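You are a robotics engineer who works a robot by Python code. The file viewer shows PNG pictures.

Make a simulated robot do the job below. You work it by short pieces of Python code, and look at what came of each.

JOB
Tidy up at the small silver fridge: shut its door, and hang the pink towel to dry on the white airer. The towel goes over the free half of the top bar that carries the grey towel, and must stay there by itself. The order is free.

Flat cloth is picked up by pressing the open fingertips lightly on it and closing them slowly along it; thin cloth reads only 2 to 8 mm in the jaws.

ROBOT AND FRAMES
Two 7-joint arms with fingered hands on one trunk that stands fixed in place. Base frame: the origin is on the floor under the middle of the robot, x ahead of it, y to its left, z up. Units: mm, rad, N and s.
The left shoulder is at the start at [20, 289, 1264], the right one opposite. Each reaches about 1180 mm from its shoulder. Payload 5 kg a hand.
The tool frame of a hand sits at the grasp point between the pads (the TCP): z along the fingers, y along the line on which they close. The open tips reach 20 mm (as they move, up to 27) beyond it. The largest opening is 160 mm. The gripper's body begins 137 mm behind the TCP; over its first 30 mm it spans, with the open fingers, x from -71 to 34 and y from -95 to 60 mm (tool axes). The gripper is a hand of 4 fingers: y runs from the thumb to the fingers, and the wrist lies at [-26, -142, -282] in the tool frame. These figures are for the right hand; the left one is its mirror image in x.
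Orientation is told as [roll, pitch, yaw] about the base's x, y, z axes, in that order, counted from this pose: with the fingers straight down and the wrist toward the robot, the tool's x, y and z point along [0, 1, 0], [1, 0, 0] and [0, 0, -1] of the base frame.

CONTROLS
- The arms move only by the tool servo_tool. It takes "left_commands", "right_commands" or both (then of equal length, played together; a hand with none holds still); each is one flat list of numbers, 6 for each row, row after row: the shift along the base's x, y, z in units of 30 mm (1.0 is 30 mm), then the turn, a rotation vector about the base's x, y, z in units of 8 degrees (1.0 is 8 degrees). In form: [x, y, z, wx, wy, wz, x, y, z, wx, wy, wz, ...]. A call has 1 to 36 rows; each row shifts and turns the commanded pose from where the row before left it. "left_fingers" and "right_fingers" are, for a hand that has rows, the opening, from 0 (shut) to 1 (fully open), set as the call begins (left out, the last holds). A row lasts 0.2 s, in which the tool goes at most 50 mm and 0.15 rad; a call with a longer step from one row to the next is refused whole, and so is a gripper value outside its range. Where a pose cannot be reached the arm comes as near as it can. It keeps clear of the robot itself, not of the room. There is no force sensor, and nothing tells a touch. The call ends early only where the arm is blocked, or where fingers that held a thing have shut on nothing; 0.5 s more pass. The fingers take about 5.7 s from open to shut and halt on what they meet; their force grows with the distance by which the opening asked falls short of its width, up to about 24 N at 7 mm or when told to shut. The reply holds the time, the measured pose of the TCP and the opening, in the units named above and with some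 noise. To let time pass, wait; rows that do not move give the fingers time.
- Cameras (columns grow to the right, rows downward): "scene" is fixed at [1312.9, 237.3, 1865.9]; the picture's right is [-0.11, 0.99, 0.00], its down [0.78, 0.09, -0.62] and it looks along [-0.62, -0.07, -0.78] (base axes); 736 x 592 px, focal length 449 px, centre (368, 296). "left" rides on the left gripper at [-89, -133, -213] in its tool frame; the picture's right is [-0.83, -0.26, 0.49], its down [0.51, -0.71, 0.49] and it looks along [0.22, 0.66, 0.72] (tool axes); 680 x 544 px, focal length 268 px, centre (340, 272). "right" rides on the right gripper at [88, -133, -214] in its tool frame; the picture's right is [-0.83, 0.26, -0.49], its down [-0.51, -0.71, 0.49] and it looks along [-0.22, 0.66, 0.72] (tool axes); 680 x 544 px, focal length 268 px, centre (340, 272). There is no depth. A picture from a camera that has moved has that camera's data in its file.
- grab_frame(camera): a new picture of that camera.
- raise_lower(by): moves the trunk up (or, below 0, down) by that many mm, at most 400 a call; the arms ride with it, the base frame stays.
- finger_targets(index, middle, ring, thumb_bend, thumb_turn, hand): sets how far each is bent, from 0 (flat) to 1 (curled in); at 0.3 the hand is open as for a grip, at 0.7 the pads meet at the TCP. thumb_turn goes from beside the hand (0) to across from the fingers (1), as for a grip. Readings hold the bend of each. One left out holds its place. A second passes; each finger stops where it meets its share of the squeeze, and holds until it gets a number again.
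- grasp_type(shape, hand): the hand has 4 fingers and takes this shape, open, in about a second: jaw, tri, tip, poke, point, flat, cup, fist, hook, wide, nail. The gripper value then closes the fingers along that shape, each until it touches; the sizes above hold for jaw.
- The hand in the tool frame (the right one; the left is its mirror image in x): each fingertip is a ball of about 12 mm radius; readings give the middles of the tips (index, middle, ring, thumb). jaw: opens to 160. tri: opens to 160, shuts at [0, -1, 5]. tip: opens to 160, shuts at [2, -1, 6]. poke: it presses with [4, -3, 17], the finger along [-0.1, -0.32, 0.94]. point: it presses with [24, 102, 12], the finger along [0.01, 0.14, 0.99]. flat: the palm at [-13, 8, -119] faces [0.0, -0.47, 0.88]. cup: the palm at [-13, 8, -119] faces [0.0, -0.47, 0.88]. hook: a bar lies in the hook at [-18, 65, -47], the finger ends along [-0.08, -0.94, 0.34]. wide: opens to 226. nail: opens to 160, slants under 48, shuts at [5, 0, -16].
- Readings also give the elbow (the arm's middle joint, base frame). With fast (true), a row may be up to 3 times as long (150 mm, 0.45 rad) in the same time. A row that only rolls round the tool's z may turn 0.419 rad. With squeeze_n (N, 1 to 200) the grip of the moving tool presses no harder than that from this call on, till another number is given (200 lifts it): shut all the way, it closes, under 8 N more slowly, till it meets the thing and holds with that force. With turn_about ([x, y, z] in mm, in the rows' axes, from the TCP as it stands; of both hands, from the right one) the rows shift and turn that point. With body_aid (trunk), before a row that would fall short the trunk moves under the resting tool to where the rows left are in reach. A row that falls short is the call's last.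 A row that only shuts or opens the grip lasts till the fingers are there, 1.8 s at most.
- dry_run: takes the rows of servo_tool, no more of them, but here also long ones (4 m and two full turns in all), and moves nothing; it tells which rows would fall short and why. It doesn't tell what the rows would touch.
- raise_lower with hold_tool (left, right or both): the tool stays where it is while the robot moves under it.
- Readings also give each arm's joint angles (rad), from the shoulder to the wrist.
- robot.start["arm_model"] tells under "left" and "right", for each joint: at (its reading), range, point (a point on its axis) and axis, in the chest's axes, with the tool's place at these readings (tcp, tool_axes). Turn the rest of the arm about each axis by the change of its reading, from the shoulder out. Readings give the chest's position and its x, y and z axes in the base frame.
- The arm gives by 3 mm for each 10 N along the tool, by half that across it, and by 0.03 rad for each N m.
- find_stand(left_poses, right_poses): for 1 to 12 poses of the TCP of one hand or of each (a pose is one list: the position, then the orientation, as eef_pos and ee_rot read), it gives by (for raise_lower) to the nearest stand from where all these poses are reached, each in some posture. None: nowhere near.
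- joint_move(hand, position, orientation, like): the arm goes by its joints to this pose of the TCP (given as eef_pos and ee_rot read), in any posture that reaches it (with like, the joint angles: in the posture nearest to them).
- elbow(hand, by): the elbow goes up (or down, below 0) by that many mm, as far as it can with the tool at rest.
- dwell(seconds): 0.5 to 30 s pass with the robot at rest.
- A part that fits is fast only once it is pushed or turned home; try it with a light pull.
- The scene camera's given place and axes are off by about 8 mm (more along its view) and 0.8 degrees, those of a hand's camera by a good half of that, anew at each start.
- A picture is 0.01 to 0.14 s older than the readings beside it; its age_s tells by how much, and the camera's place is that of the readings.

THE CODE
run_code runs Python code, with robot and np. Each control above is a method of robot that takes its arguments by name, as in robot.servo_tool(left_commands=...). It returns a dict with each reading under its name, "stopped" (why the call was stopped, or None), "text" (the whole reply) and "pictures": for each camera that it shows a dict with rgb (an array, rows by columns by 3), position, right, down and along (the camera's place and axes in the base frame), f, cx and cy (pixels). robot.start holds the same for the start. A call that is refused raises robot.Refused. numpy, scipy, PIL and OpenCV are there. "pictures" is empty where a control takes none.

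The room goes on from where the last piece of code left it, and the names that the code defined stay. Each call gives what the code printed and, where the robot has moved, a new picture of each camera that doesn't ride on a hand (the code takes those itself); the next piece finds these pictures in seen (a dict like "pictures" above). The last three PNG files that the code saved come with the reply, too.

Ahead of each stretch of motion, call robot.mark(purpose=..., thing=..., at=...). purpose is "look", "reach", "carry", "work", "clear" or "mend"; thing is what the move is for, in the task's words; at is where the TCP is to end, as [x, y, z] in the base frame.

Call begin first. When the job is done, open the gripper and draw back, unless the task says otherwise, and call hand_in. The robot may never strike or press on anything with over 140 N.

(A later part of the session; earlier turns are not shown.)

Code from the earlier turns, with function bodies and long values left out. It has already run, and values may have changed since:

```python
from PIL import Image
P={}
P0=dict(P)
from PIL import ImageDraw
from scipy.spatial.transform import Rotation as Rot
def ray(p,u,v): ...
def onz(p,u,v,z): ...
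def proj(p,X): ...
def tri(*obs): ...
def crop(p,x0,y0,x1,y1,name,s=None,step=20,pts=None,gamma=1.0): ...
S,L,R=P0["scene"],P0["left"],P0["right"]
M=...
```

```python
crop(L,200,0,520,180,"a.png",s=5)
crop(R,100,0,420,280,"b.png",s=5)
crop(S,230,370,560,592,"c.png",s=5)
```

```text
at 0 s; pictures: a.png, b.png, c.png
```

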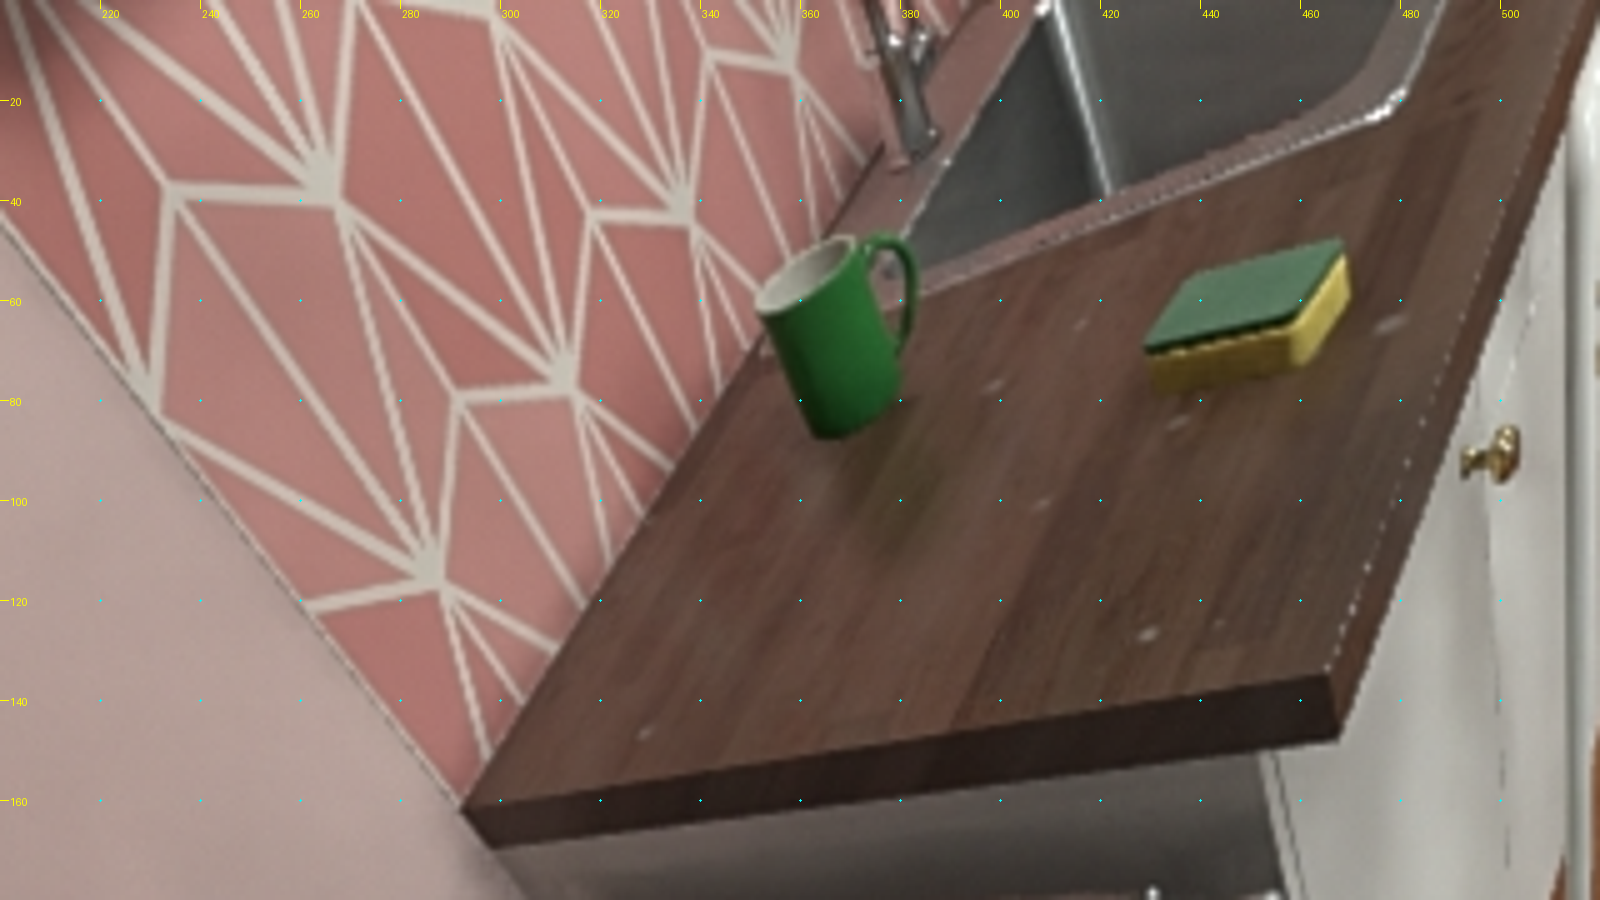

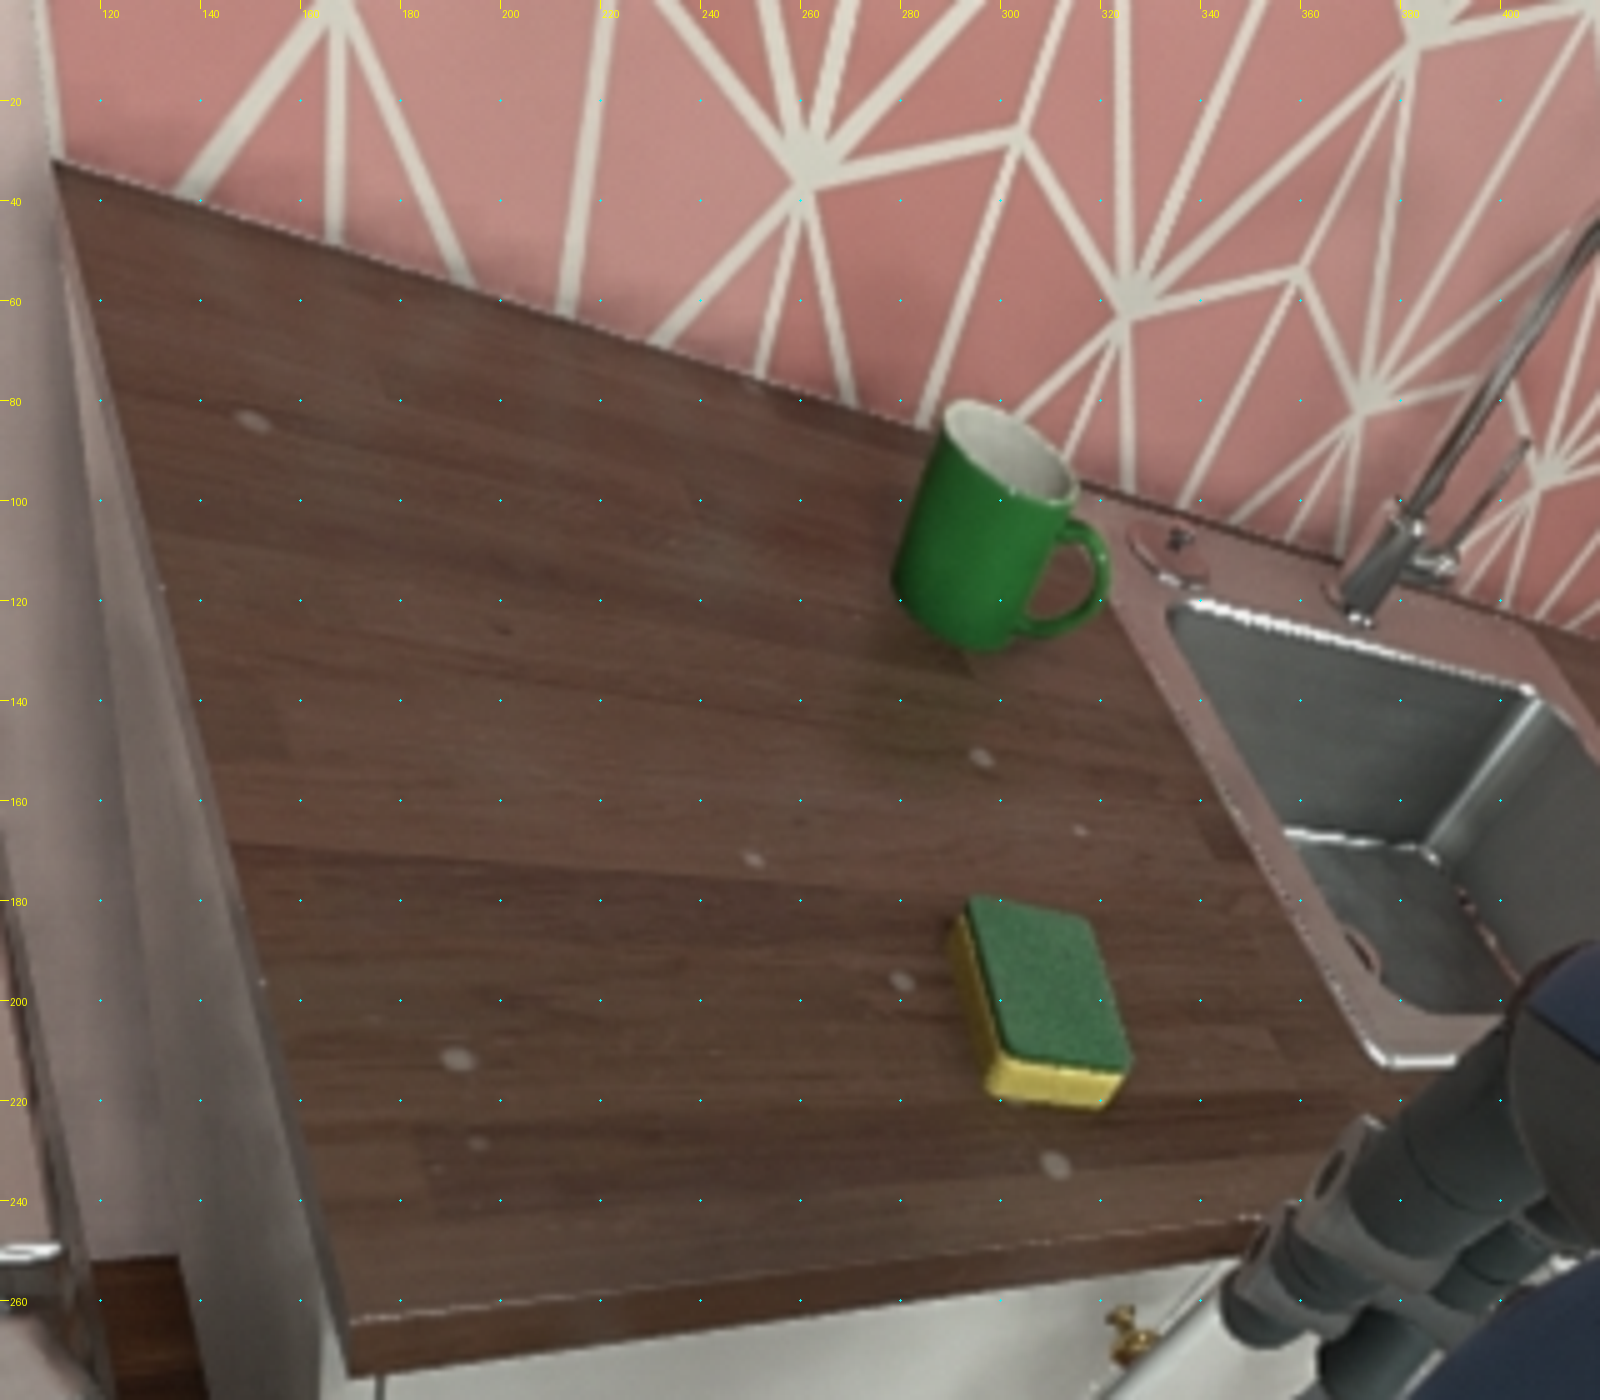

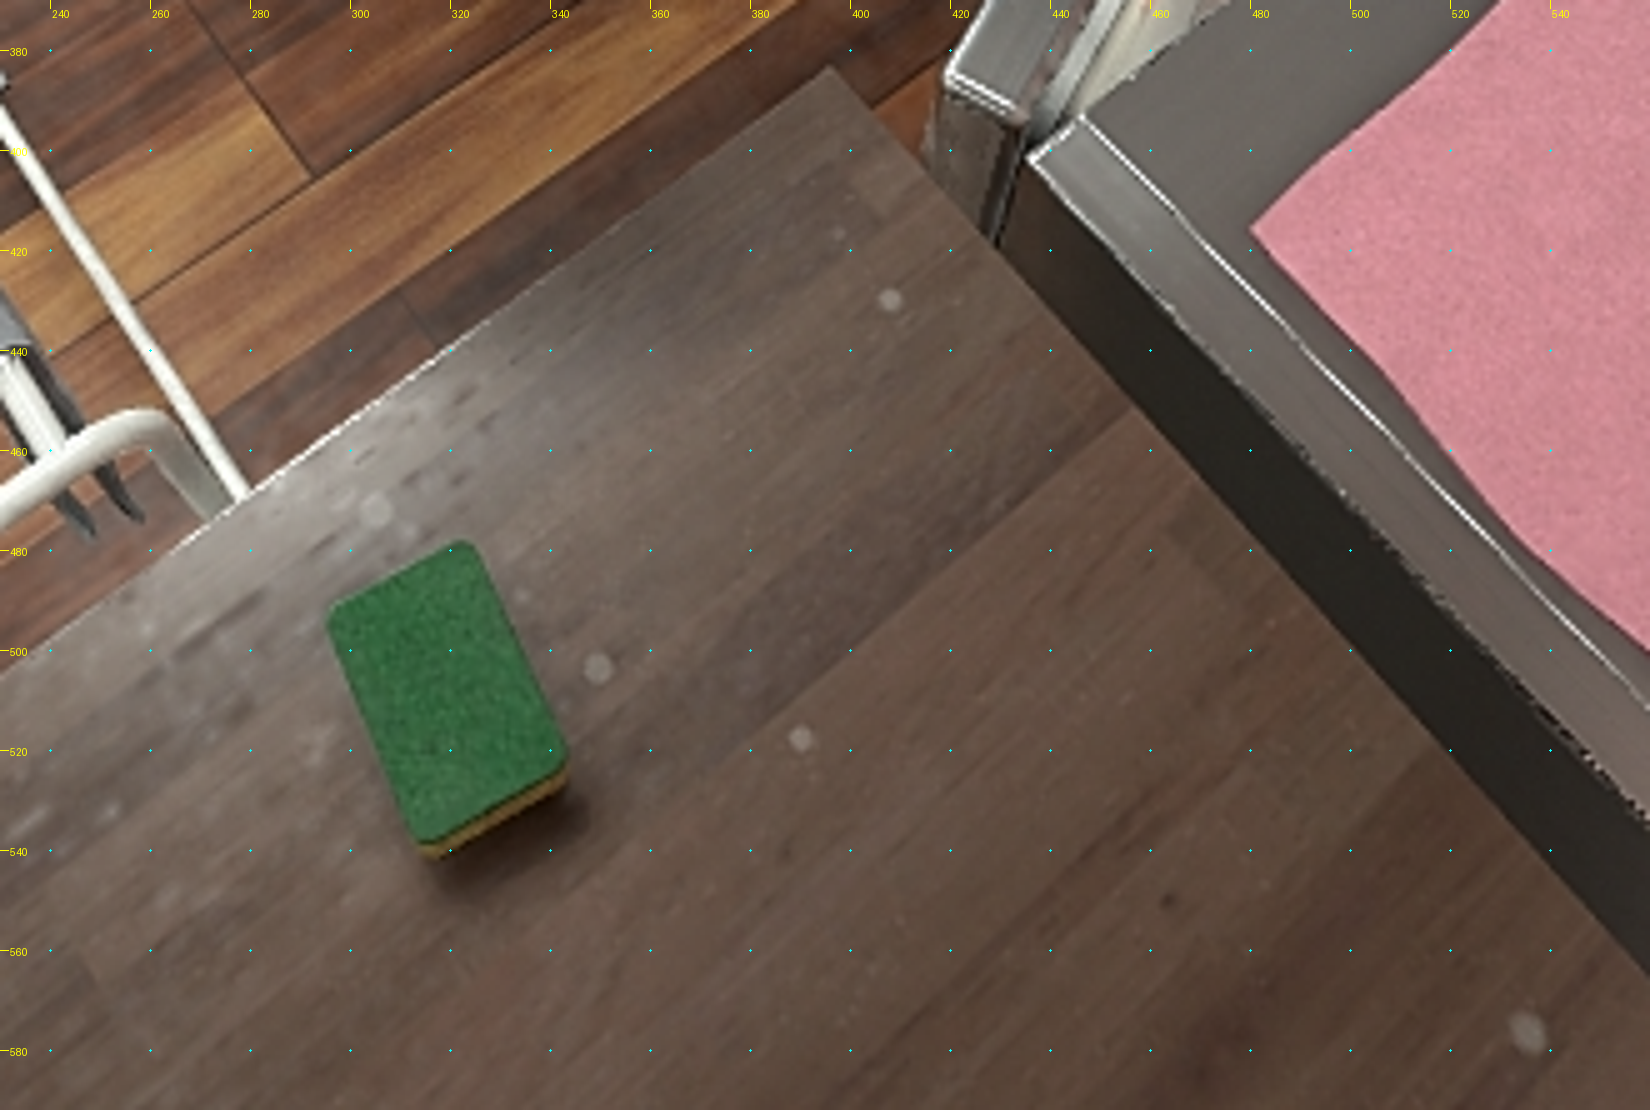

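```python
R0=np.array([[0,1,0],[1,0,0],[0,0,-1]],float).T
def Rtool(rpy): return Rot.from_euler("xyz",rpy).as_matrix()@R0
def tips(r,h):
    Rm=Rtool(r[h+"_ee_rot"]); return np.array(r[h+"_eef_pos"])+np.array(r[h+"_fingertips"])@Rm.T
st=robot.start
crop(S,230,230,330,350,"a.png",s=10,step=10,pts=tips(st,"right"),gamma=0.7)
crop(S,530,150,630,260,"b.png",s=10,step=10,pts=tips(st,"left"),gamma=0.7)
crop(L,260,200,420,460,"c1.png",s=5,step=20,pts=tips(st,"left"),gamma=0.7)
crop(R,260,200,420,460,"c2.png",s=5,step=20,pts=tips(st,"right"),gamma=0.7)
a=Image.open("c1.png");b=Image.open("c2.png");c=Image.new("RGB",(a.width*2,a.height));c.paste(a,(0,0));c.paste(b,(a.width,0))
import os; os.remove("c1.png"); os.remove("c2.png"); c.save("c.png")
```

```text
at 0 s; pictures: a.png, b.png, c.png
```

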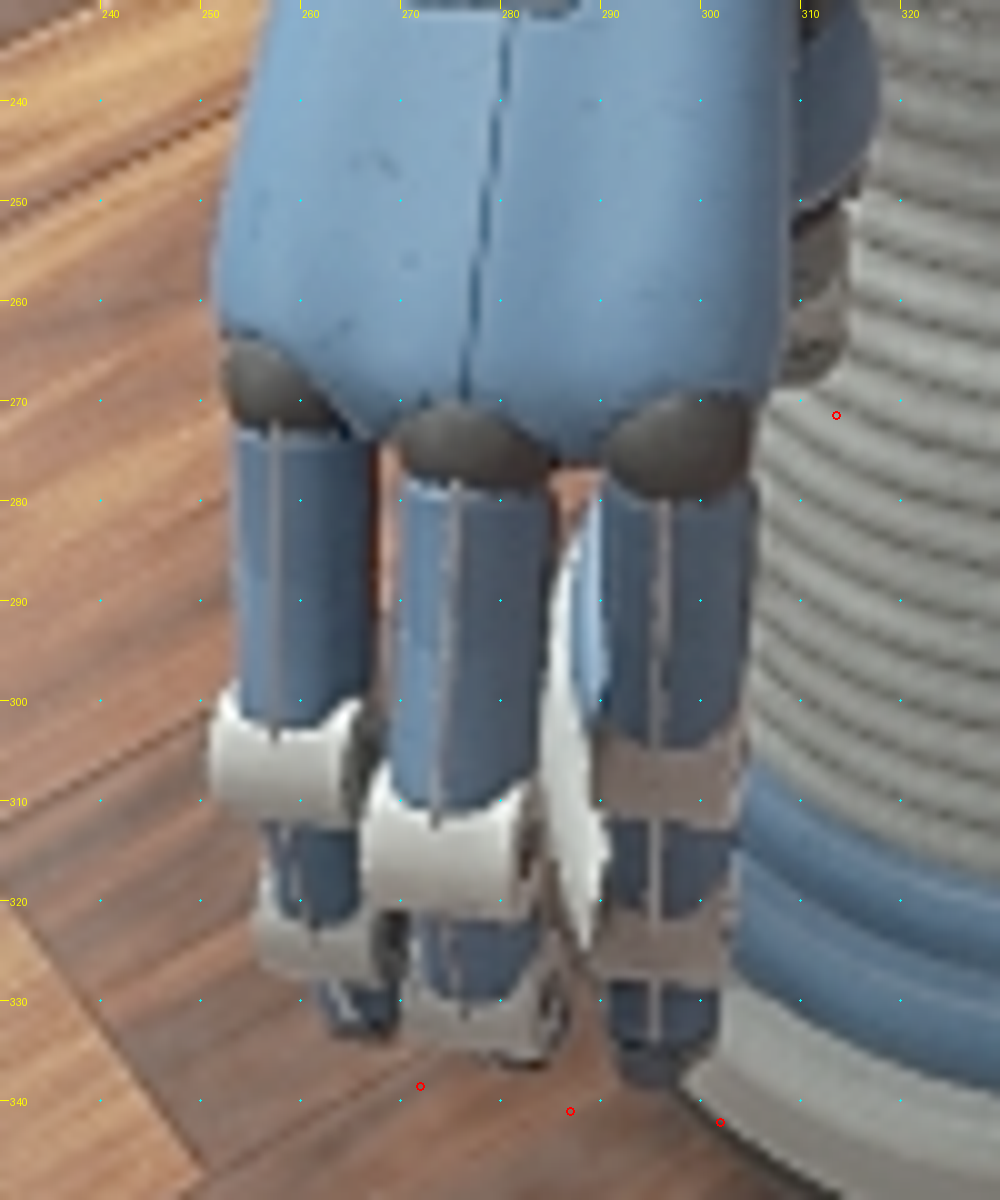

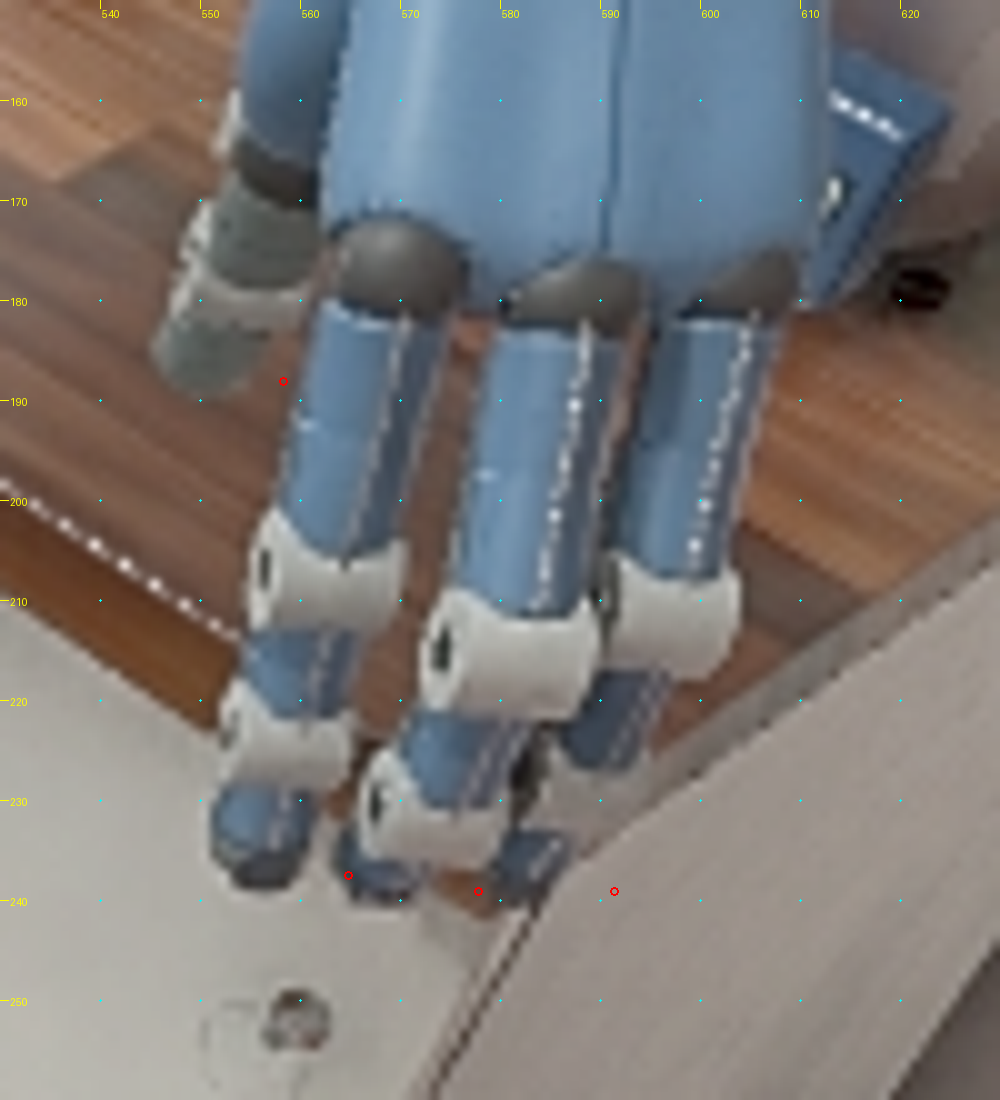

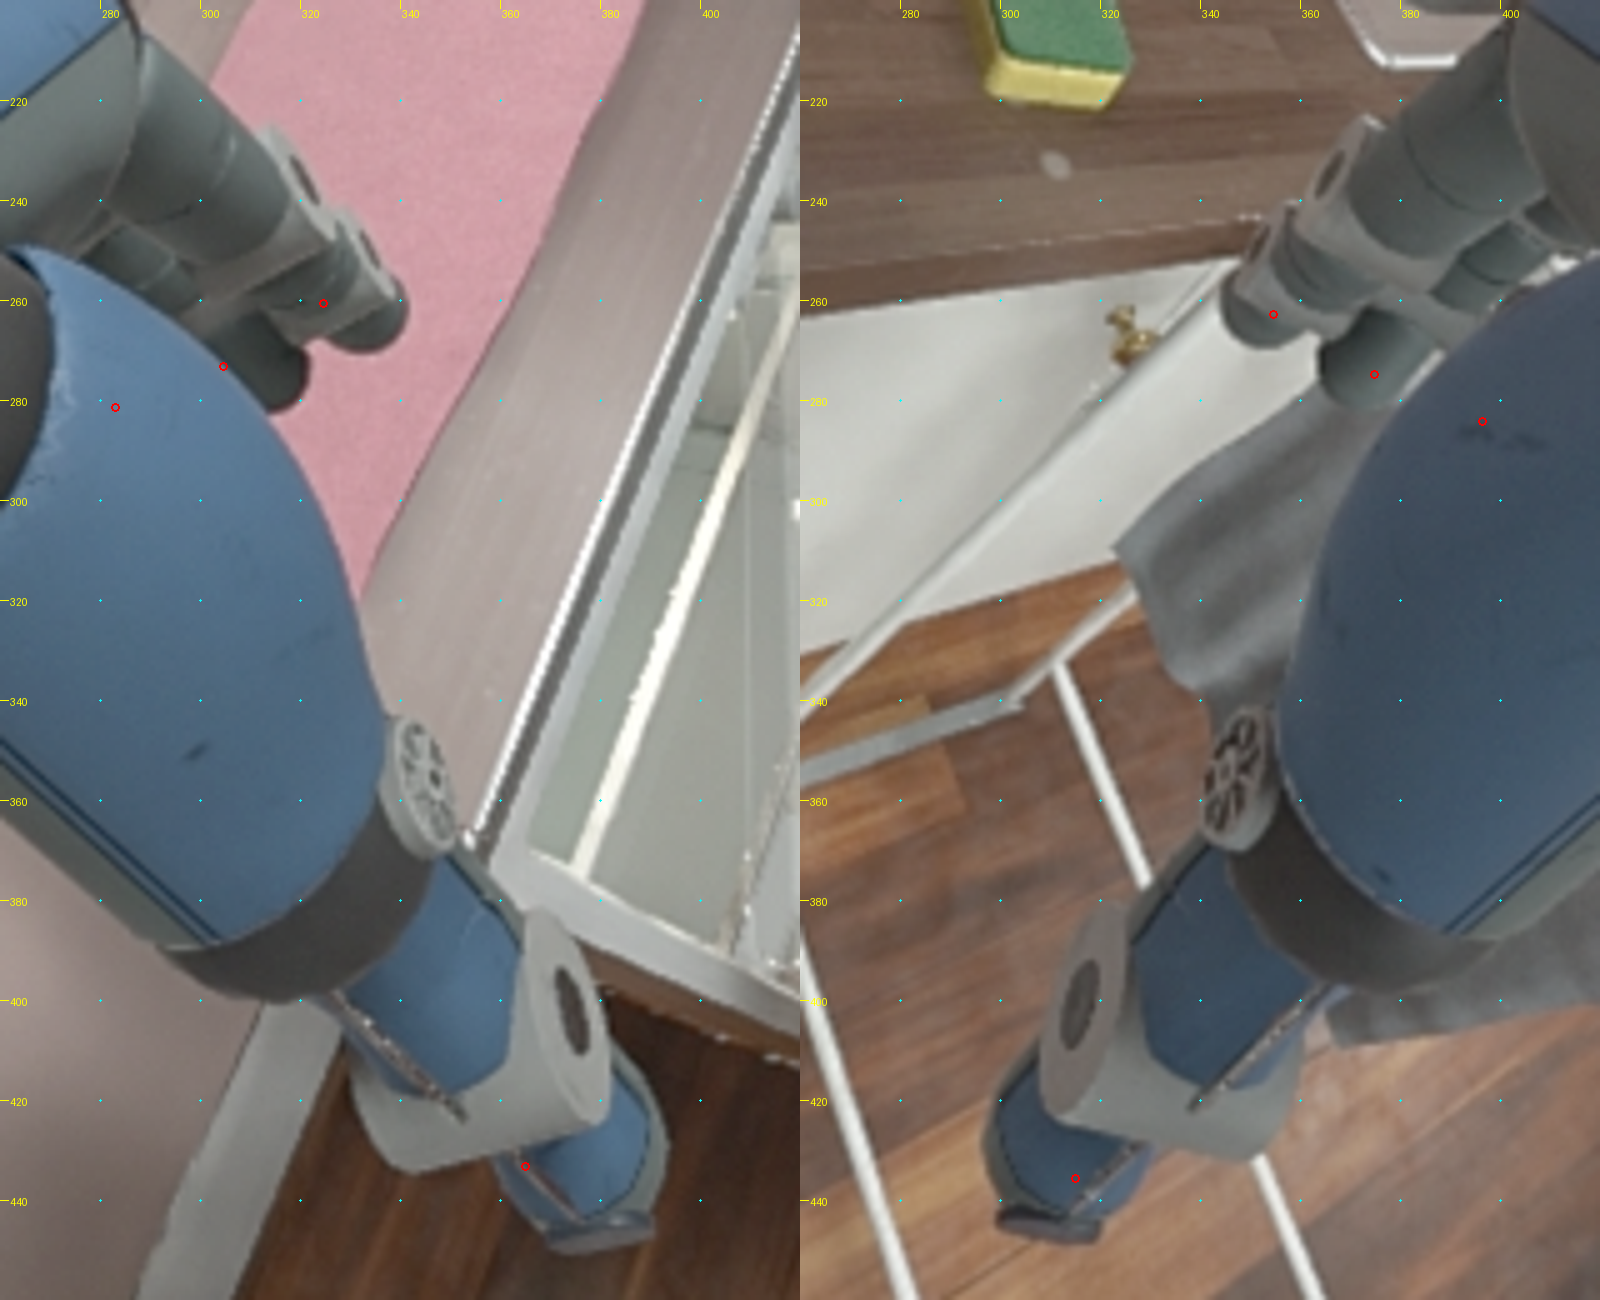

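```python
from scipy.optimize import least_squares
S["cam"]="scene";L["cam"]="left";R["cam"]="right"
CAM={"scene":np.zeros(6),"left":np.zeros(6),"right":np.zeros(6)}
def corr(p,c=None):
    c=CAM[p["cam"]] if c is None else c
    B=np.array([p["right"],p["down"],p["along"]]).T
    U,_,V=np.linalg.svd(B);B=U@V
    q=dict(p);q["position"]=np.array(p["position"])+B@c[:3]
    B2=B@Rot.from_rotvec(c[3:]).as_matrix()
    q["right"],q["down"],q["along"]=B2.T
    return q
M={
"towelA":[(S,480,415.8),(L,391.2,193.7),(R,57.3,202.7)],
"towelB":[(S,585,524.3),(L,313,196.2),(R,45,83)],
"fridgeFR":[(S,435.5,401.7),(L,430.7,177.8),(R,112,249.5)],
"fridgeFL":[(S,570.7,295.2),(L,353,368)],
"counterC":[(S,396,383.2),(L,465.6,134.8),(R,170,264.2)],
"counterB":[(L,292.5,161.7),(R,110.5,32)],
"spot":[(S,408,430),(R,191.4,211.8),(L,429.4,126.8)],
"spot2":[(S,535.4,576.4),(R,150.7,84.2),(L,329.2,146.6)],
"spot3":[(S,390.1,517.6),(R,250.7,171.7),(L,408.4,100.8)],
"spot4":[(S,349.5,503.5),(R,280.5,196.2),(L,435.4,84.4)],
"spot5":[(S,305,471.8),(R,311.1,233),(L,478,64.7)],
"spot6":[(S,397.7,416.6),(R,195.6,228.6),(L,443.8,124.6)],
"spot7":[(R,296.2,151.5),(L,399,77)],
"spot8":[(R,316,166),(L,416,64.6)],
"tile1":[(R,261,36.5),(L,315,77.5)],
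"tile2":[(R,325,62.5),(L,338.4,43.6)],
"tile3":[(R,303.8,27),(L,318.2,42.6)],
"tile4":[(R,359.8,54),(L,341.6,11)],
"tile5":[(R,372,82),(L,358.6,13.4)],
"handleTop":[(S,478.7,262),(L,518,399.5)],
"doorHO":[(S,419.5,385),(L,454.5,178.8),(R,117.5,281.5)],
"cabfoot":[(L,484,294.5),(R,164,369)],
"airfoot":[(L,514.7,251.5),(R,233.5,365)],
"low1":[(L,516,228.3),(R,248,354.5)],
"low2":[(L,529.5,176.3),(R,311.5,332.5)],
"low3":[(S,143,417),(R,376,491.5)],
"foot3":[(S,153.5,432),(R,358.5,487.5)],
"greyedge":[(S,172,347),(R,446,397.5)],
"barN":[(S,242,461.5),(L,520,15.3)],
"knob":[(L,500.8,90.5),(R,327,269)],
}
SIG={"fridgeFL":4,"doorHO":1.5,"handleTop":1.5,"cabfoot":1.2,"airfoot":1.2,"low1":1,"low2":1,"low3":1,"foot3":1.2,"greyedge":1.5,"barN":1.5,"knob":1.5}
tr,tl=tips(st,"right"),tips(st,"left")
KN=[(S,tr[0],296.5,333.5,1.5),(S,tr[1],281.5,331.5,1.5),(S,tr[2],266,328.5,1.5),(S,tr[3],309,263,1.5),
(S,tl[0],556,233.5,1.5),(S,tl[1],568,235.5,1.5),(S,tl[2],582,236,1.5),(S,tl[3],550.5,184,1.5),
(L,tl[0],332.5,261.5,1.5),(L,tl[1],312.5,274,1.5),(L,tl[3],376,430,3),
(R,tr[0],353,260.5,1.5),(R,tr[1],372.5,273,1.5),(R,tr[3],313.5,429,3)]
PL={"counter":["counterC","counterB","spot","spot2","spot3","spot4","spot5","spot6","spot7","spot8"],"tow":["towelA","towelB"],"low":["low1","low2","low3"]}
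ZF={"cabfoot":(0,3),"airfoot":(5,5),"foot3":(10,6)}
def BA(verbose=True):
    keys=list(M); X0=np.concatenate([tri(*[(corr(p),u,v) for p,u,v in M[k]])[0] for k in keys])
    cams=list(CAM)
    def res(x):
        C={c:x[6*i:6*i+6]*np.array([1,1,1,1e-3,1e-3,1e-3]) for i,c in enumerate(cams)}
        X={k:x[18+3*i:21+3*i] for i,k in enumerate(keys)}
        cache={}
        def cp(p):
            if id(p) not in cache: cache[id(p)]=corr(p,C[p["cam"]])
            return cache[id(p)]
        r=[]
        for c in cams:
            sp=np.array([6,6,10,.010,.010,.010]) if c=="scene" else np.array([3.5,3.5,5,.006,.006,.006])
            r+=list(C[c]/sp)
        for k in keys:
            for p,u,v in M[k]: r+=list((proj(cp(p),X[k])-[u,v])/SIG.get(k,.5))
        for p,Xk,u,v,s in KN: r+=list((proj(cp(p),Xk)-[u,v])/s)
        for g in PL.values():
            z=np.array([X[k][2] for k in g]); r+=list((z-z.mean())/.7)
        for k,(z,s) in ZF.items(): r.append((X[k][2]-z)/s)
        return np.array(r)
    sol=least_squares(res,np.concatenate([np.zeros(18),X0]),loss="soft_l1",f_scale=2)
    x=sol.x; cov=np.linalg.inv(sol.jac.T@sol.jac); sd=np.sqrt(np.diag(cov))
    for i,c in enumerate(cams): CAM[c]=x[6*i:6*i+6]*np.array([1,1,1,1e-3,1e-3,1e-3]); print(c,x[6*i:6*i+6],sd[6*i:6*i+6])
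    X={k:x[18+3*i:21+3*i] for i,k in enumerate(keys)}
    if verbose:
        for i,k in enumerate(keys): print(k,X[k].round(1),sd[18+3*i:21+3*i].round(1),[list((proj(corr(p),X[k])-[u,v]).round(1).tolist()) for p,u,v in M[k]])
        for p,Xk,u,v,s in KN: print(p["cam"],(proj(corr(p),Xk)-[u,v]).round(1))
    print("cost",sol.cost)
    return X
X=BA()
```

```text
scene [  5.053   2.268 -14.989 -15.818   9.636 -13.464] [3.417 3.743 3.01  3.619 3.16  2.387]
left [-8.512 -2.637 -7.97  -4.147 -0.384 -2.005] [1.452 1.423 2.206 2.588 2.544 2.267]
right [ 1.494 -0.    -7.52  -8.759  1.224  3.584] [1.312 1.127 1.655 2.548 2.923 2.268]
towelA [866.4 474.7 856.1] [1.6 1.3 1.9] [[-0.3, -0.1], [-0.3, 0.0], [-0.0, -0.1]]
towelB [1078.9  683.9  856.3] [2.1 1.9 2. ] [[-0.2, 0.4], [0.4, -0.2], [-0.4, 0.1]]
fridgeFR [840.8 369.5 849. ] [1.5 1.2 2. ] [[-0.0, 0.1], [0.4, 0.0], [-0.1, -0.2]]
fridgeFL [475.4 732.7 866. ] [ 7.4  8.6 13.7] [[-4.2, 0.4], [-2.9, 0.6]]
counterC [834.2 268.2 910.7] [1.3 1.1 1.7] [[0.1, 0.0], [-0.0, -0.4], [-0.1, 0.1]]
counterB [1267.5  700.2  911.1] [3.6 2.7 1.9] [[-0.5, 0.1], [0.0, 0.3]]
spot [944.  303.4 910.9] [1.5 1.2 1.8] [[0.0, -0.0], [0.0, -0.1], [0.1, 0.0]]
spot2 [1191.4  554.3  910.7] [2.1 1.8 1.9] [[0.1, -0.2], [0.2, -0.1], [-0.2, -0.1]]
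spot3 [1125.2  279.7  910.9] [1.9 1.4 1.8] [[0.1, -0.0], [0.1, 0.1], [-0.1, -0.0]]
spot4 [1109.4  196.9  910.9] [1.9 1.4 1.8] [[0.2, 0.1], [0.0, 0.0], [0.2, -0.1]]
spot5 [1059.8   96.2  911. ] [1.8 1.4 1.8] [[0.1, 0.0], [0.2, 0.1], [-0.1, 0.1]]
spot6 [916.2 278.1 911. ] [1.5 1.1 1.7] [[-0.1, 0.1], [-0.1, 0.1], [-0.1, -0.0]]
spot7 [1298.1  233.3  911.1] [3.5 1.9 1.9] [[0.2, 0.1], [-0.1, 0.2]]
spot8 [1295.1  169.3  911.1] [3.6 1.9 1.9] [[0.2, 0.0], [0.0, 0.3]]
tile1 [1491.6  468.1 1018.1] [6.4 2.6 2.8] [[-0.0, 0.0], [-0.1, -0.0]]
tile2 [1638.5  316.  1019.8] [8.9 2.6 3.3] [[-0.1, 0.2], [-0.2, -0.1]]
tile3 [1567.9  392.1 1079.5] [7.4 2.5 2.8] [[0.1, -0.1], [0.2, 0.2]]
tile4 [1719.5  240.4 1079.2] [10.4  2.7  3.2] [[-0.0, 0.0], [-0.0, -0.0]]
tile5 [1790.4  164.3 1020.1] [12.4  3.1  3.8] [[0.0, -0.1], [0.1, 0.1]]
handleTop [331.5 498.3 816.2] [2.4 2.4 6.9] [[0.1, 0.0], [0.0, -0.0]]
doorHO [798.8 329.  843. ] [2.4 2.  3.9] [[-0.0, 0.5], [0.1, -0.5], [-0.3, 0.2]]
cabfoot [867.  290.7   0.1] [4.8 4.3 3. ] [[0.4, 0.4], [0.0, -0.4]]
airfoot [990.4  51.5   5.6] [5.5 4.7 4.9] [[0.2, 0.6], [0.3, -0.4]]
low1 [1006.2   31.4  167.3] [5.7 4.2 9.9] [[0.4, 0.1], [-0.2, -0.4]]
low2 [1230.5 -193.7  167.3] [7.8 5.9 9.9] [[0.3, 0.0], [-0.2, -0.3]]
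low3 [ 728.5 -693.3  167.3] [4.3 7.7 9.9] [[-0.1, 0.1], [-0.1, 0.1]]
foot3 [ 732.5 -707.3   10.5] [5.  6.5 5.7] [[0.0, 0.3], [0.0, 0.2]]
greyedge [ 830.2 -264.7  955.5] [2.8 4.1 4.8] [[0.3, 0.3], [0.3, 0.1]]
barN [1066.8  -27.   951.4] [3.1 3.  4.1] [[0.3, 0.2], [0.3, -0.1]]
knob [1129.9   -7.3  751.2] [11.2  6.4 10.3] [[-0.1, -0.1], [0.0, 0.2]]
scene [-0.7 -1.2]
scene [-0.5 -0.4]
scene [ 0.3 -0.1]
scene [-0.8 -0.1]
scene [ 0.1 -0.5]
scene [ 0.8 -0.7]
scene [ 0.1 -1. ]
scene [0.7 0.1]
left [-0.4  0.5]
left [-0.2  0.1]
left [-1.2 -0.9]
right [-0.2  0.1]
right [ 0.1 -0.5]
right [ 0.9 -2.1]
cost 18.634540451224243
at 0 s; pictures: none, as the robot has not moved
```

```python
Sc,Lc,Rc=corr(S),corr(L),corr(R)
TW=np.array([onz(Sc,*uv,855.5) for uv in [(480,415.8),(585,524.3),(695.7,405),(592.3,324.2)]])
print("towel",TW,[np.linalg.norm(TW[i]-TW[(i+1)%4]) for i in range(4)],TW.mean(0))
for n,uv in dict(FR=(435.5,401.7),FL=(570.7,295.2),FRi=(446.3,393),BRi=(630.5,584.5),Bk=(736,447)).items(): print(n,onz(Sc,*uv,850))
print("BR",onz(Rc,77.5,58,850),"FRi",tri((Sc,446.3,393),(Rc,82,252)),"BRi",tri((Sc,630.5,584.8),(Rc,54,53)))
for n,uv in dict(FO=(498,254),FI=(511,258.5),HO=(419,385),HI=(434,393.5)).items(): print("door",n,onz(Sc,*uv,846))
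for n,uv in dict(FO=(489.5,424),FI=(458,421),HO=(455,178.5),HI=(437,183)).items(): print("doorL",n,onz(Lc,*uv,846))
for n,uv in dict(b1n=(242,461.5),b1f=(116,253.5),g0=(172,347),g1=(230,440),b2n=(171,511),b2f=(59,279)).items(): print(n,onz(Sc,*uv,952))
def lineX(p1,a,b,p2,uv):
    o,d1=ray(p1,*a);_,d2=ray(p1,*b);n=np.cross(d1,d2);o2,d=ray(p2,*uv);return o2+d*((o-o2)@n)/(d@n)
print("bar1",lineX(Sc,(116.5,254),(171.5,345),Rc,(446.5,400)),lineX(Sc,(116.5,254),(171.5,345),Rc,(522.3,542)))
print("bar2",lineX(Sc,(59.5,280),(170,509),Rc,(463,338)),lineX(Sc,(59.5,280),(170,509),Rc,(582.5,542)))
print("grey bottom",tri((Lc,535.5,103),(Rc,322.5,309.5)))
print("left counter",[onz(Sc,*uv,910) for uv in [(583,238),(686,162),(412,122)]], onz(Lc,350,523,910), onz(Lc,449,489,0))
print("upper cab",[onz(Sc,*uv,1450) for uv in [(648,592),(728,483)]])
```

```text
towel [[ 866.323  475.58   855.5  ]
 [1077.889  684.751  855.5  ]
 [ 772.808 1002.614  855.5  ]
 [ 559.819  793.882  855.5  ]] [np.float64(297.5107242312121), np.float64(440.5803580414055), np.float64(298.21701531861646), np.float64(441.88355514021816)] [819.21  739.207 855.5  ]
FR [840.825 369.51  850.   ]
FL [458.856 752.913 850.   ]
FRi [814.341 395.566 850.   ]
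BRi [1175.12   756.785  850.   ]
Bk [ 866.804 1066.517  850.   ]
BR [1203.545  729.574  850.   ] FRi (array([814.278, 395.186, 849.311]), [0.5, 0.5]) BRi (array([1176.122,  755.892,  849.327]), [1.1, 1.1])
door FO [317.182 552.375 846.   ]
door FI [331.178 591.651 846.   ]
door HO [799.02  327.518 846.   ]
door HI [817.531 365.725 846.   ]
doorL FO [313.569 553.872 846.   ]
doorL FI [331.685 593.177 846.   ]
doorL HO [794.369 329.973 846.   ]
doorL HI [815.273 367.185 846.   ]
b1n [1066.573  -27.575  952.   ]
b1f [ 558.884 -534.015  952.   ]
g0 [ 827.464 -267.776  952.   ]
g1 [1027.001  -64.694  952.   ]
b2n [1172.053 -133.681  952.   ]
b2f [ 665.227 -639.926  952.   ]
bar1 [ 826.759 -266.58   954.086] [ 664.931 -427.718  956.222]
bar2 [ 986.343 -318.807  953.631] [ 699.953 -604.816  953.557]
grey bottom (array([1025.301,  -47.345,  713.729]), [1.1, 1.1])
left counter [array([278.028, 795.499, 910.   ]), array([-165.902, 1232.982,  910.   ]), array([-283.21 ,  241.512,  910.   ])] [263.472 780.089 910.   ] [243.047 831.918   0.   ]
upper cab [array([1265.373,  469.548, 1450.   ]), array([1169.606,  565.21 , 1450.   ])]
at 0 s; pictures: none, as the robot has not moved
```

```python
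from scipy.interpolate import CubicSpline, PchipInterpolator
from scipy.spatial.transform import RotationSpline, Slerp
q2=np.sqrt(.5)
def W(a,b,z): return np.array([(a-b)*q2,(a+b)*q2,z],float)
def AB(p): p=np.array(p,float); return np.stack([(p[...,0]+p[...,1])*q2,(p[...,1]-p[...,0])*q2,p[...,2]],-1)
def ORI(yaw,pitch=0,roll=0): return Rot.from_euler("xyz",[roll,-pitch,yaw],degrees=True)   # pitch>0: fingers swing forward
def pose6(p,o): return list(map(float,p))+list(map(float,o.as_euler("xyz")))
last=robot.start
def cur(h): return np.array(last[h+"_eef_pos"],float),Rot.from_euler("xyz",last[h+"_ee_rot"])
def path(start,wps,n=None,v=40,w=0.11,ease=0.25):
    ps=np.array([start[0]]+[x[0] for x in wps]); rs=Rot.concatenate([start[1]]+[x[1] for x in wps])
    d=[max(np.linalg.norm(ps[i+1]-ps[i])/v,(rs[i+1]*rs[i].inv()).magnitude()/w,1e-3) for i in range(len(wps))]
    t=np.r_[0,np.cumsum(d)]
    if n is None: n=max(2,int(np.ceil(t[-1]/(1-ease))))
    u=(np.arange(n)+.5)/n; sp=np.minimum(1,np.minimum(u,1-u)/max(ease,1e-6)); s=np.r_[0,np.cumsum(sp)]; s=np.clip(s/s[-1]*t[-1],0,t[-1])
    Pp=PchipInterpolator(t,ps)(s)
    rv=(rs*rs[0].inv()).as_rotvec(); Rr=Rot.from_rotvec(PchipInterpolator(t,rv)(s))*rs[0]
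    return Pp,Rr
def rows(Pp,Rr):
    out=[]
    for i in range(len(Pp)-1):
        out+=list((Pp[i+1]-Pp[i])/30)+list((Rr[i+1]*Rr[i].inv()).as_rotvec()/np.radians(8))
    return [float(x) for x in out]
def info(rw):
    a=np.array(rw).reshape(-1,6); return len(a),round(np.linalg.norm(a[:,:3],axis=1).max()*30,1),round(np.linalg.norm(a[:,3:],axis=1).max()*np.radians(8),3)
HG=W(796,-333,0)
def doorpose(ang,off,yaw,s=345,pitch=42,z=790):
    t=np.radians(135+ang); dv=np.array([np.cos(t),np.sin(t),0]); nv=np.array([np.sin(t),-np.cos(t),0])
    o=ORI(yaw,pitch); Rm=o.as_matrix()@R0
    tp=np.array([[11,92,5],[-19,92,6],[-48,93,0]])@Rm.T
    c=HG+dv*s+[0,0,z]
    p=c-tp[1]; p=p-nv*(((p+tp-c)@nv).max()+12+off)
    return p,o
pre=doorpose(20,30,66); print(pre[0],doorpose(0,0,52)[0])
rw=rows(*path(cur("right"),[pre,doorpose(20,0,65),doorpose(10,0,58),doorpose(0,0,52)])); print(info(rw))
r=robot.dry_run(right_commands=rw); print(r["text"])
for yaw in (-45,-35,-25,-15,-5):
  for roll in (0,):
    g=(W(1103,88,872),ORI(yaw,0,roll))
    rw=rows(*path(cur("left"),[(g[0]+[0,0,100],g[1]),g]))
    print(yaw,roll,robot.dry_run(left_commands=rw)["text"], robot.find_stand(left_poses=[pose6(*g)])["text"])
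print(onz(Sc,240,147,0),onz(Sc,60,220,0))
```

```text
[421.099 376.731 732.899] [486.147 517.312 732.899]
(26, np.float64(56.5), np.float64(0.14))
every row is in reach
right fingertips at the last pose, as now bent (base frame): [[520.0, 580.0, 792.0], [544.0, 562.0, 791.0], [565.0, 542.0, 796.0], [444.0, 465.0, 669.0]]
-45 0 left hand would fall short: row 10, 11, 12, 13, 14, 15, 16, 17 (row 10: the arm is stretched; short by 19.0 mm and 0.035 rad; no clear posture reaches the last pose from here; it does with the tool turned by [0.367, -0.367, 0.0] rad about the base axes; with body_aid the robot looks for a place from which the rows are in reach)
left fingertips at the last pose, as now bent (base frame): [[772.0, 769.0, 869.0], [794.0, 790.0, 868.0], [815.0, 810.0, 874.0], [649.0, 907.0, 871.0]] by: None
-35 0 left hand would fall short: row 11, 12, 13, 14, 15, 16, 17 (row 11: the arm is stretched; short by 17.0 mm and 0.017 rad; no clear posture reaches the last pose from here; it does with the tool turned by [0.524, 0.087, 0.0] rad about the base axes; with body_aid the robot looks for a place from which the rows are in reach)
left fingertips at the last pose, as now bent (base frame): [[783.0, 780.0, 869.0], [801.0, 804.0, 868.0], [819.0, 827.0, 874.0], [639.0, 894.0, 871.0]] by: None
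-25 0 every row is in reach
left fingertips at the last pose, as now bent (base frame): [[793.0, 793.0, 869.0], [806.0, 820.0, 868.0], [820.0, 846.0, 874.0], [631.0, 880.0, 871.0]] by: None
-15 0 every row is in reach
left fingertips at the last pose, as now bent (base frame): [[800.0, 807.0, 869.0], [809.0, 836.0, 868.0], [817.0, 864.0, 874.0], [625.0, 865.0, 871.0]] by: None
-5 0 every row is in reach
left fingertips at the last pose, as now bent (base frame): [[805.0, 823.0, 869.0], [808.0, 852.0, 868.0], [812.0, 881.0, 874.0], [622.0, 849.0, 871.0]] by: -100.0
[-1307.078  -941.799     0.   ] [ -442.975 -1785.214     0.   ]
at 0 s; pictures: scene
```

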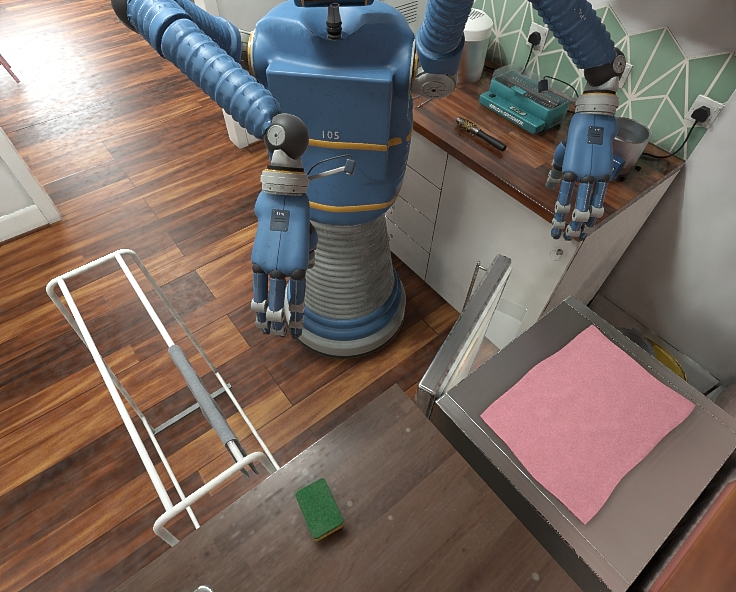

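```python
CMD={"left":cur("left"),"right":cur("right")}
def show(r,hs=("left","right")):
    print("stopped:",r["stopped"],"t",r["time_s"],"chest",r["chest position"])
    for h in hs:
        print(h,r[h+"_eef_pos"],"ab",AB(r[h+"_eef_pos"]).round(1),"rot",np.degrees(r[h+"_ee_rot"]).round(1),"err",(np.array(r[h+"_eef_pos"])-CMD[h][0]).round(1),"grip",r[h+"_grip_width"],r[h+"_bend"])
        print("   tips",r[h+"_fingertips"],"q",r[h+"_joint angles"],"elbow",r[h+"_elbow"])
def go(left=None,right=None,**kw):
    global last
    a={}
    for h,pp in (("left",left),("right",right)):
        if pp is not None: a[h+"_commands"]=rows(*pp); print(h,info(a[h+"_commands"]))
    r=robot.servo_tool(**a,**kw); last=r
    for h,pp in (("left",left),("right",right)):
        if pp is not None: CMD[h]=(pp[0][-1],pp[1][-1]) if not r["stopped"] else cur(h)
    show(r,[h for h,pp in (("left",left),("right",right)) if pp is not None])
    if r["stopped"]: print(r["text"])
    return r
def pic(c,name=None,s=2):
    p=robot.grab_frame(camera=c)["pictures"][c]; p["cam"]=c
    if name:
        im=Image.fromarray(p["rgb"]); im.resize((im.width*s,im.height*s),Image.LANCZOS).save(name)
    return p
pre=doorpose(20,30,70)
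robot.mark(purpose="reach",thing="fridge door",at=pre[0].tolist())
r=go(right=path(CMD["right"],[pre],v=45))
print(r["text"])
R1=pic("right","a.png"); L1=pic("left","b.png")
```

```text
right (19, np.float64(42.6), np.float64(0.098))
stopped: None t 5.2 chest [7.5, 5.8, 1263.3]
right [423.4, 372.5, 736.3] ab [562.8 -36.  736.3] rot [  0.1 -42.   69.7] err [-1.9 -1.1  3.4] grip 160.0 [0.3, 0.3, 0.3, 0.3, 0.97]
   tips [[11.1, 91.4, 5.4], [-19.0, 92.1, 5.5], [-48.2, 92.9, 0.1], [-0.1, -92.8, 3.2]] q [1.281, -0.091, 0.833, 1.623, -0.824, 0.819, -0.834] elbow [440.4, -222.0, 1117.4]
time_s: 5.2
left_eef_pos: [407.8, 623.7, 1126.5]
left_ee_rot: [-0.002, 0.003, -0.002]
left_grip_width: 159.5
left_shape: jaw
left_bend: [0.3, 0.3, 0.3, 0.3, 0.97]
left_fingertips: [[-10.9, 90.5, 4.6], [19.3, 91.5, 5.5], [48.0, 93.7, 0.0], [0.1, -93.4, 2.8]]
left_joint angles: [2.677, -0.017, -1.189, 2.199, -1.765, 1.019, 1.105]
left_elbow: [230.3, 309.9, 1657.7]
right_eef_pos: [423.4, 372.5, 736.3]
right_ee_rot: [0.001, -0.733, 1.217]
right_grip_width: 160.0
right_shape: jaw
right_bend: [0.3, 0.3, 0.3, 0.3, 0.97]
right_fingertips: [[11.1, 91.4, 5.4], [-19.0, 92.1, 5.5], [-48.2, 92.9, 0.1], [-0.1, -92.8, 3.2]]
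right_joint angles: [1.281, -0.091, 0.833, 1.623, -0.824, 0.819, -0.834]
right_elbow: [440.4, -222.0, 1117.4]
right joints allow a turn about the tool's z of: [1.92, -1.745]
trunk travel left (down, up): [-265.0, 425.0]
chest position: [7.5, 5.8, 1263.3]
chest axes: [[1.0, 0.0, -0.0056], [0.0, 1.0, -0.0038], [0.0056, 0.0038, 1.0]]
at 5 s; pictures: scene, a.png, b.png
```

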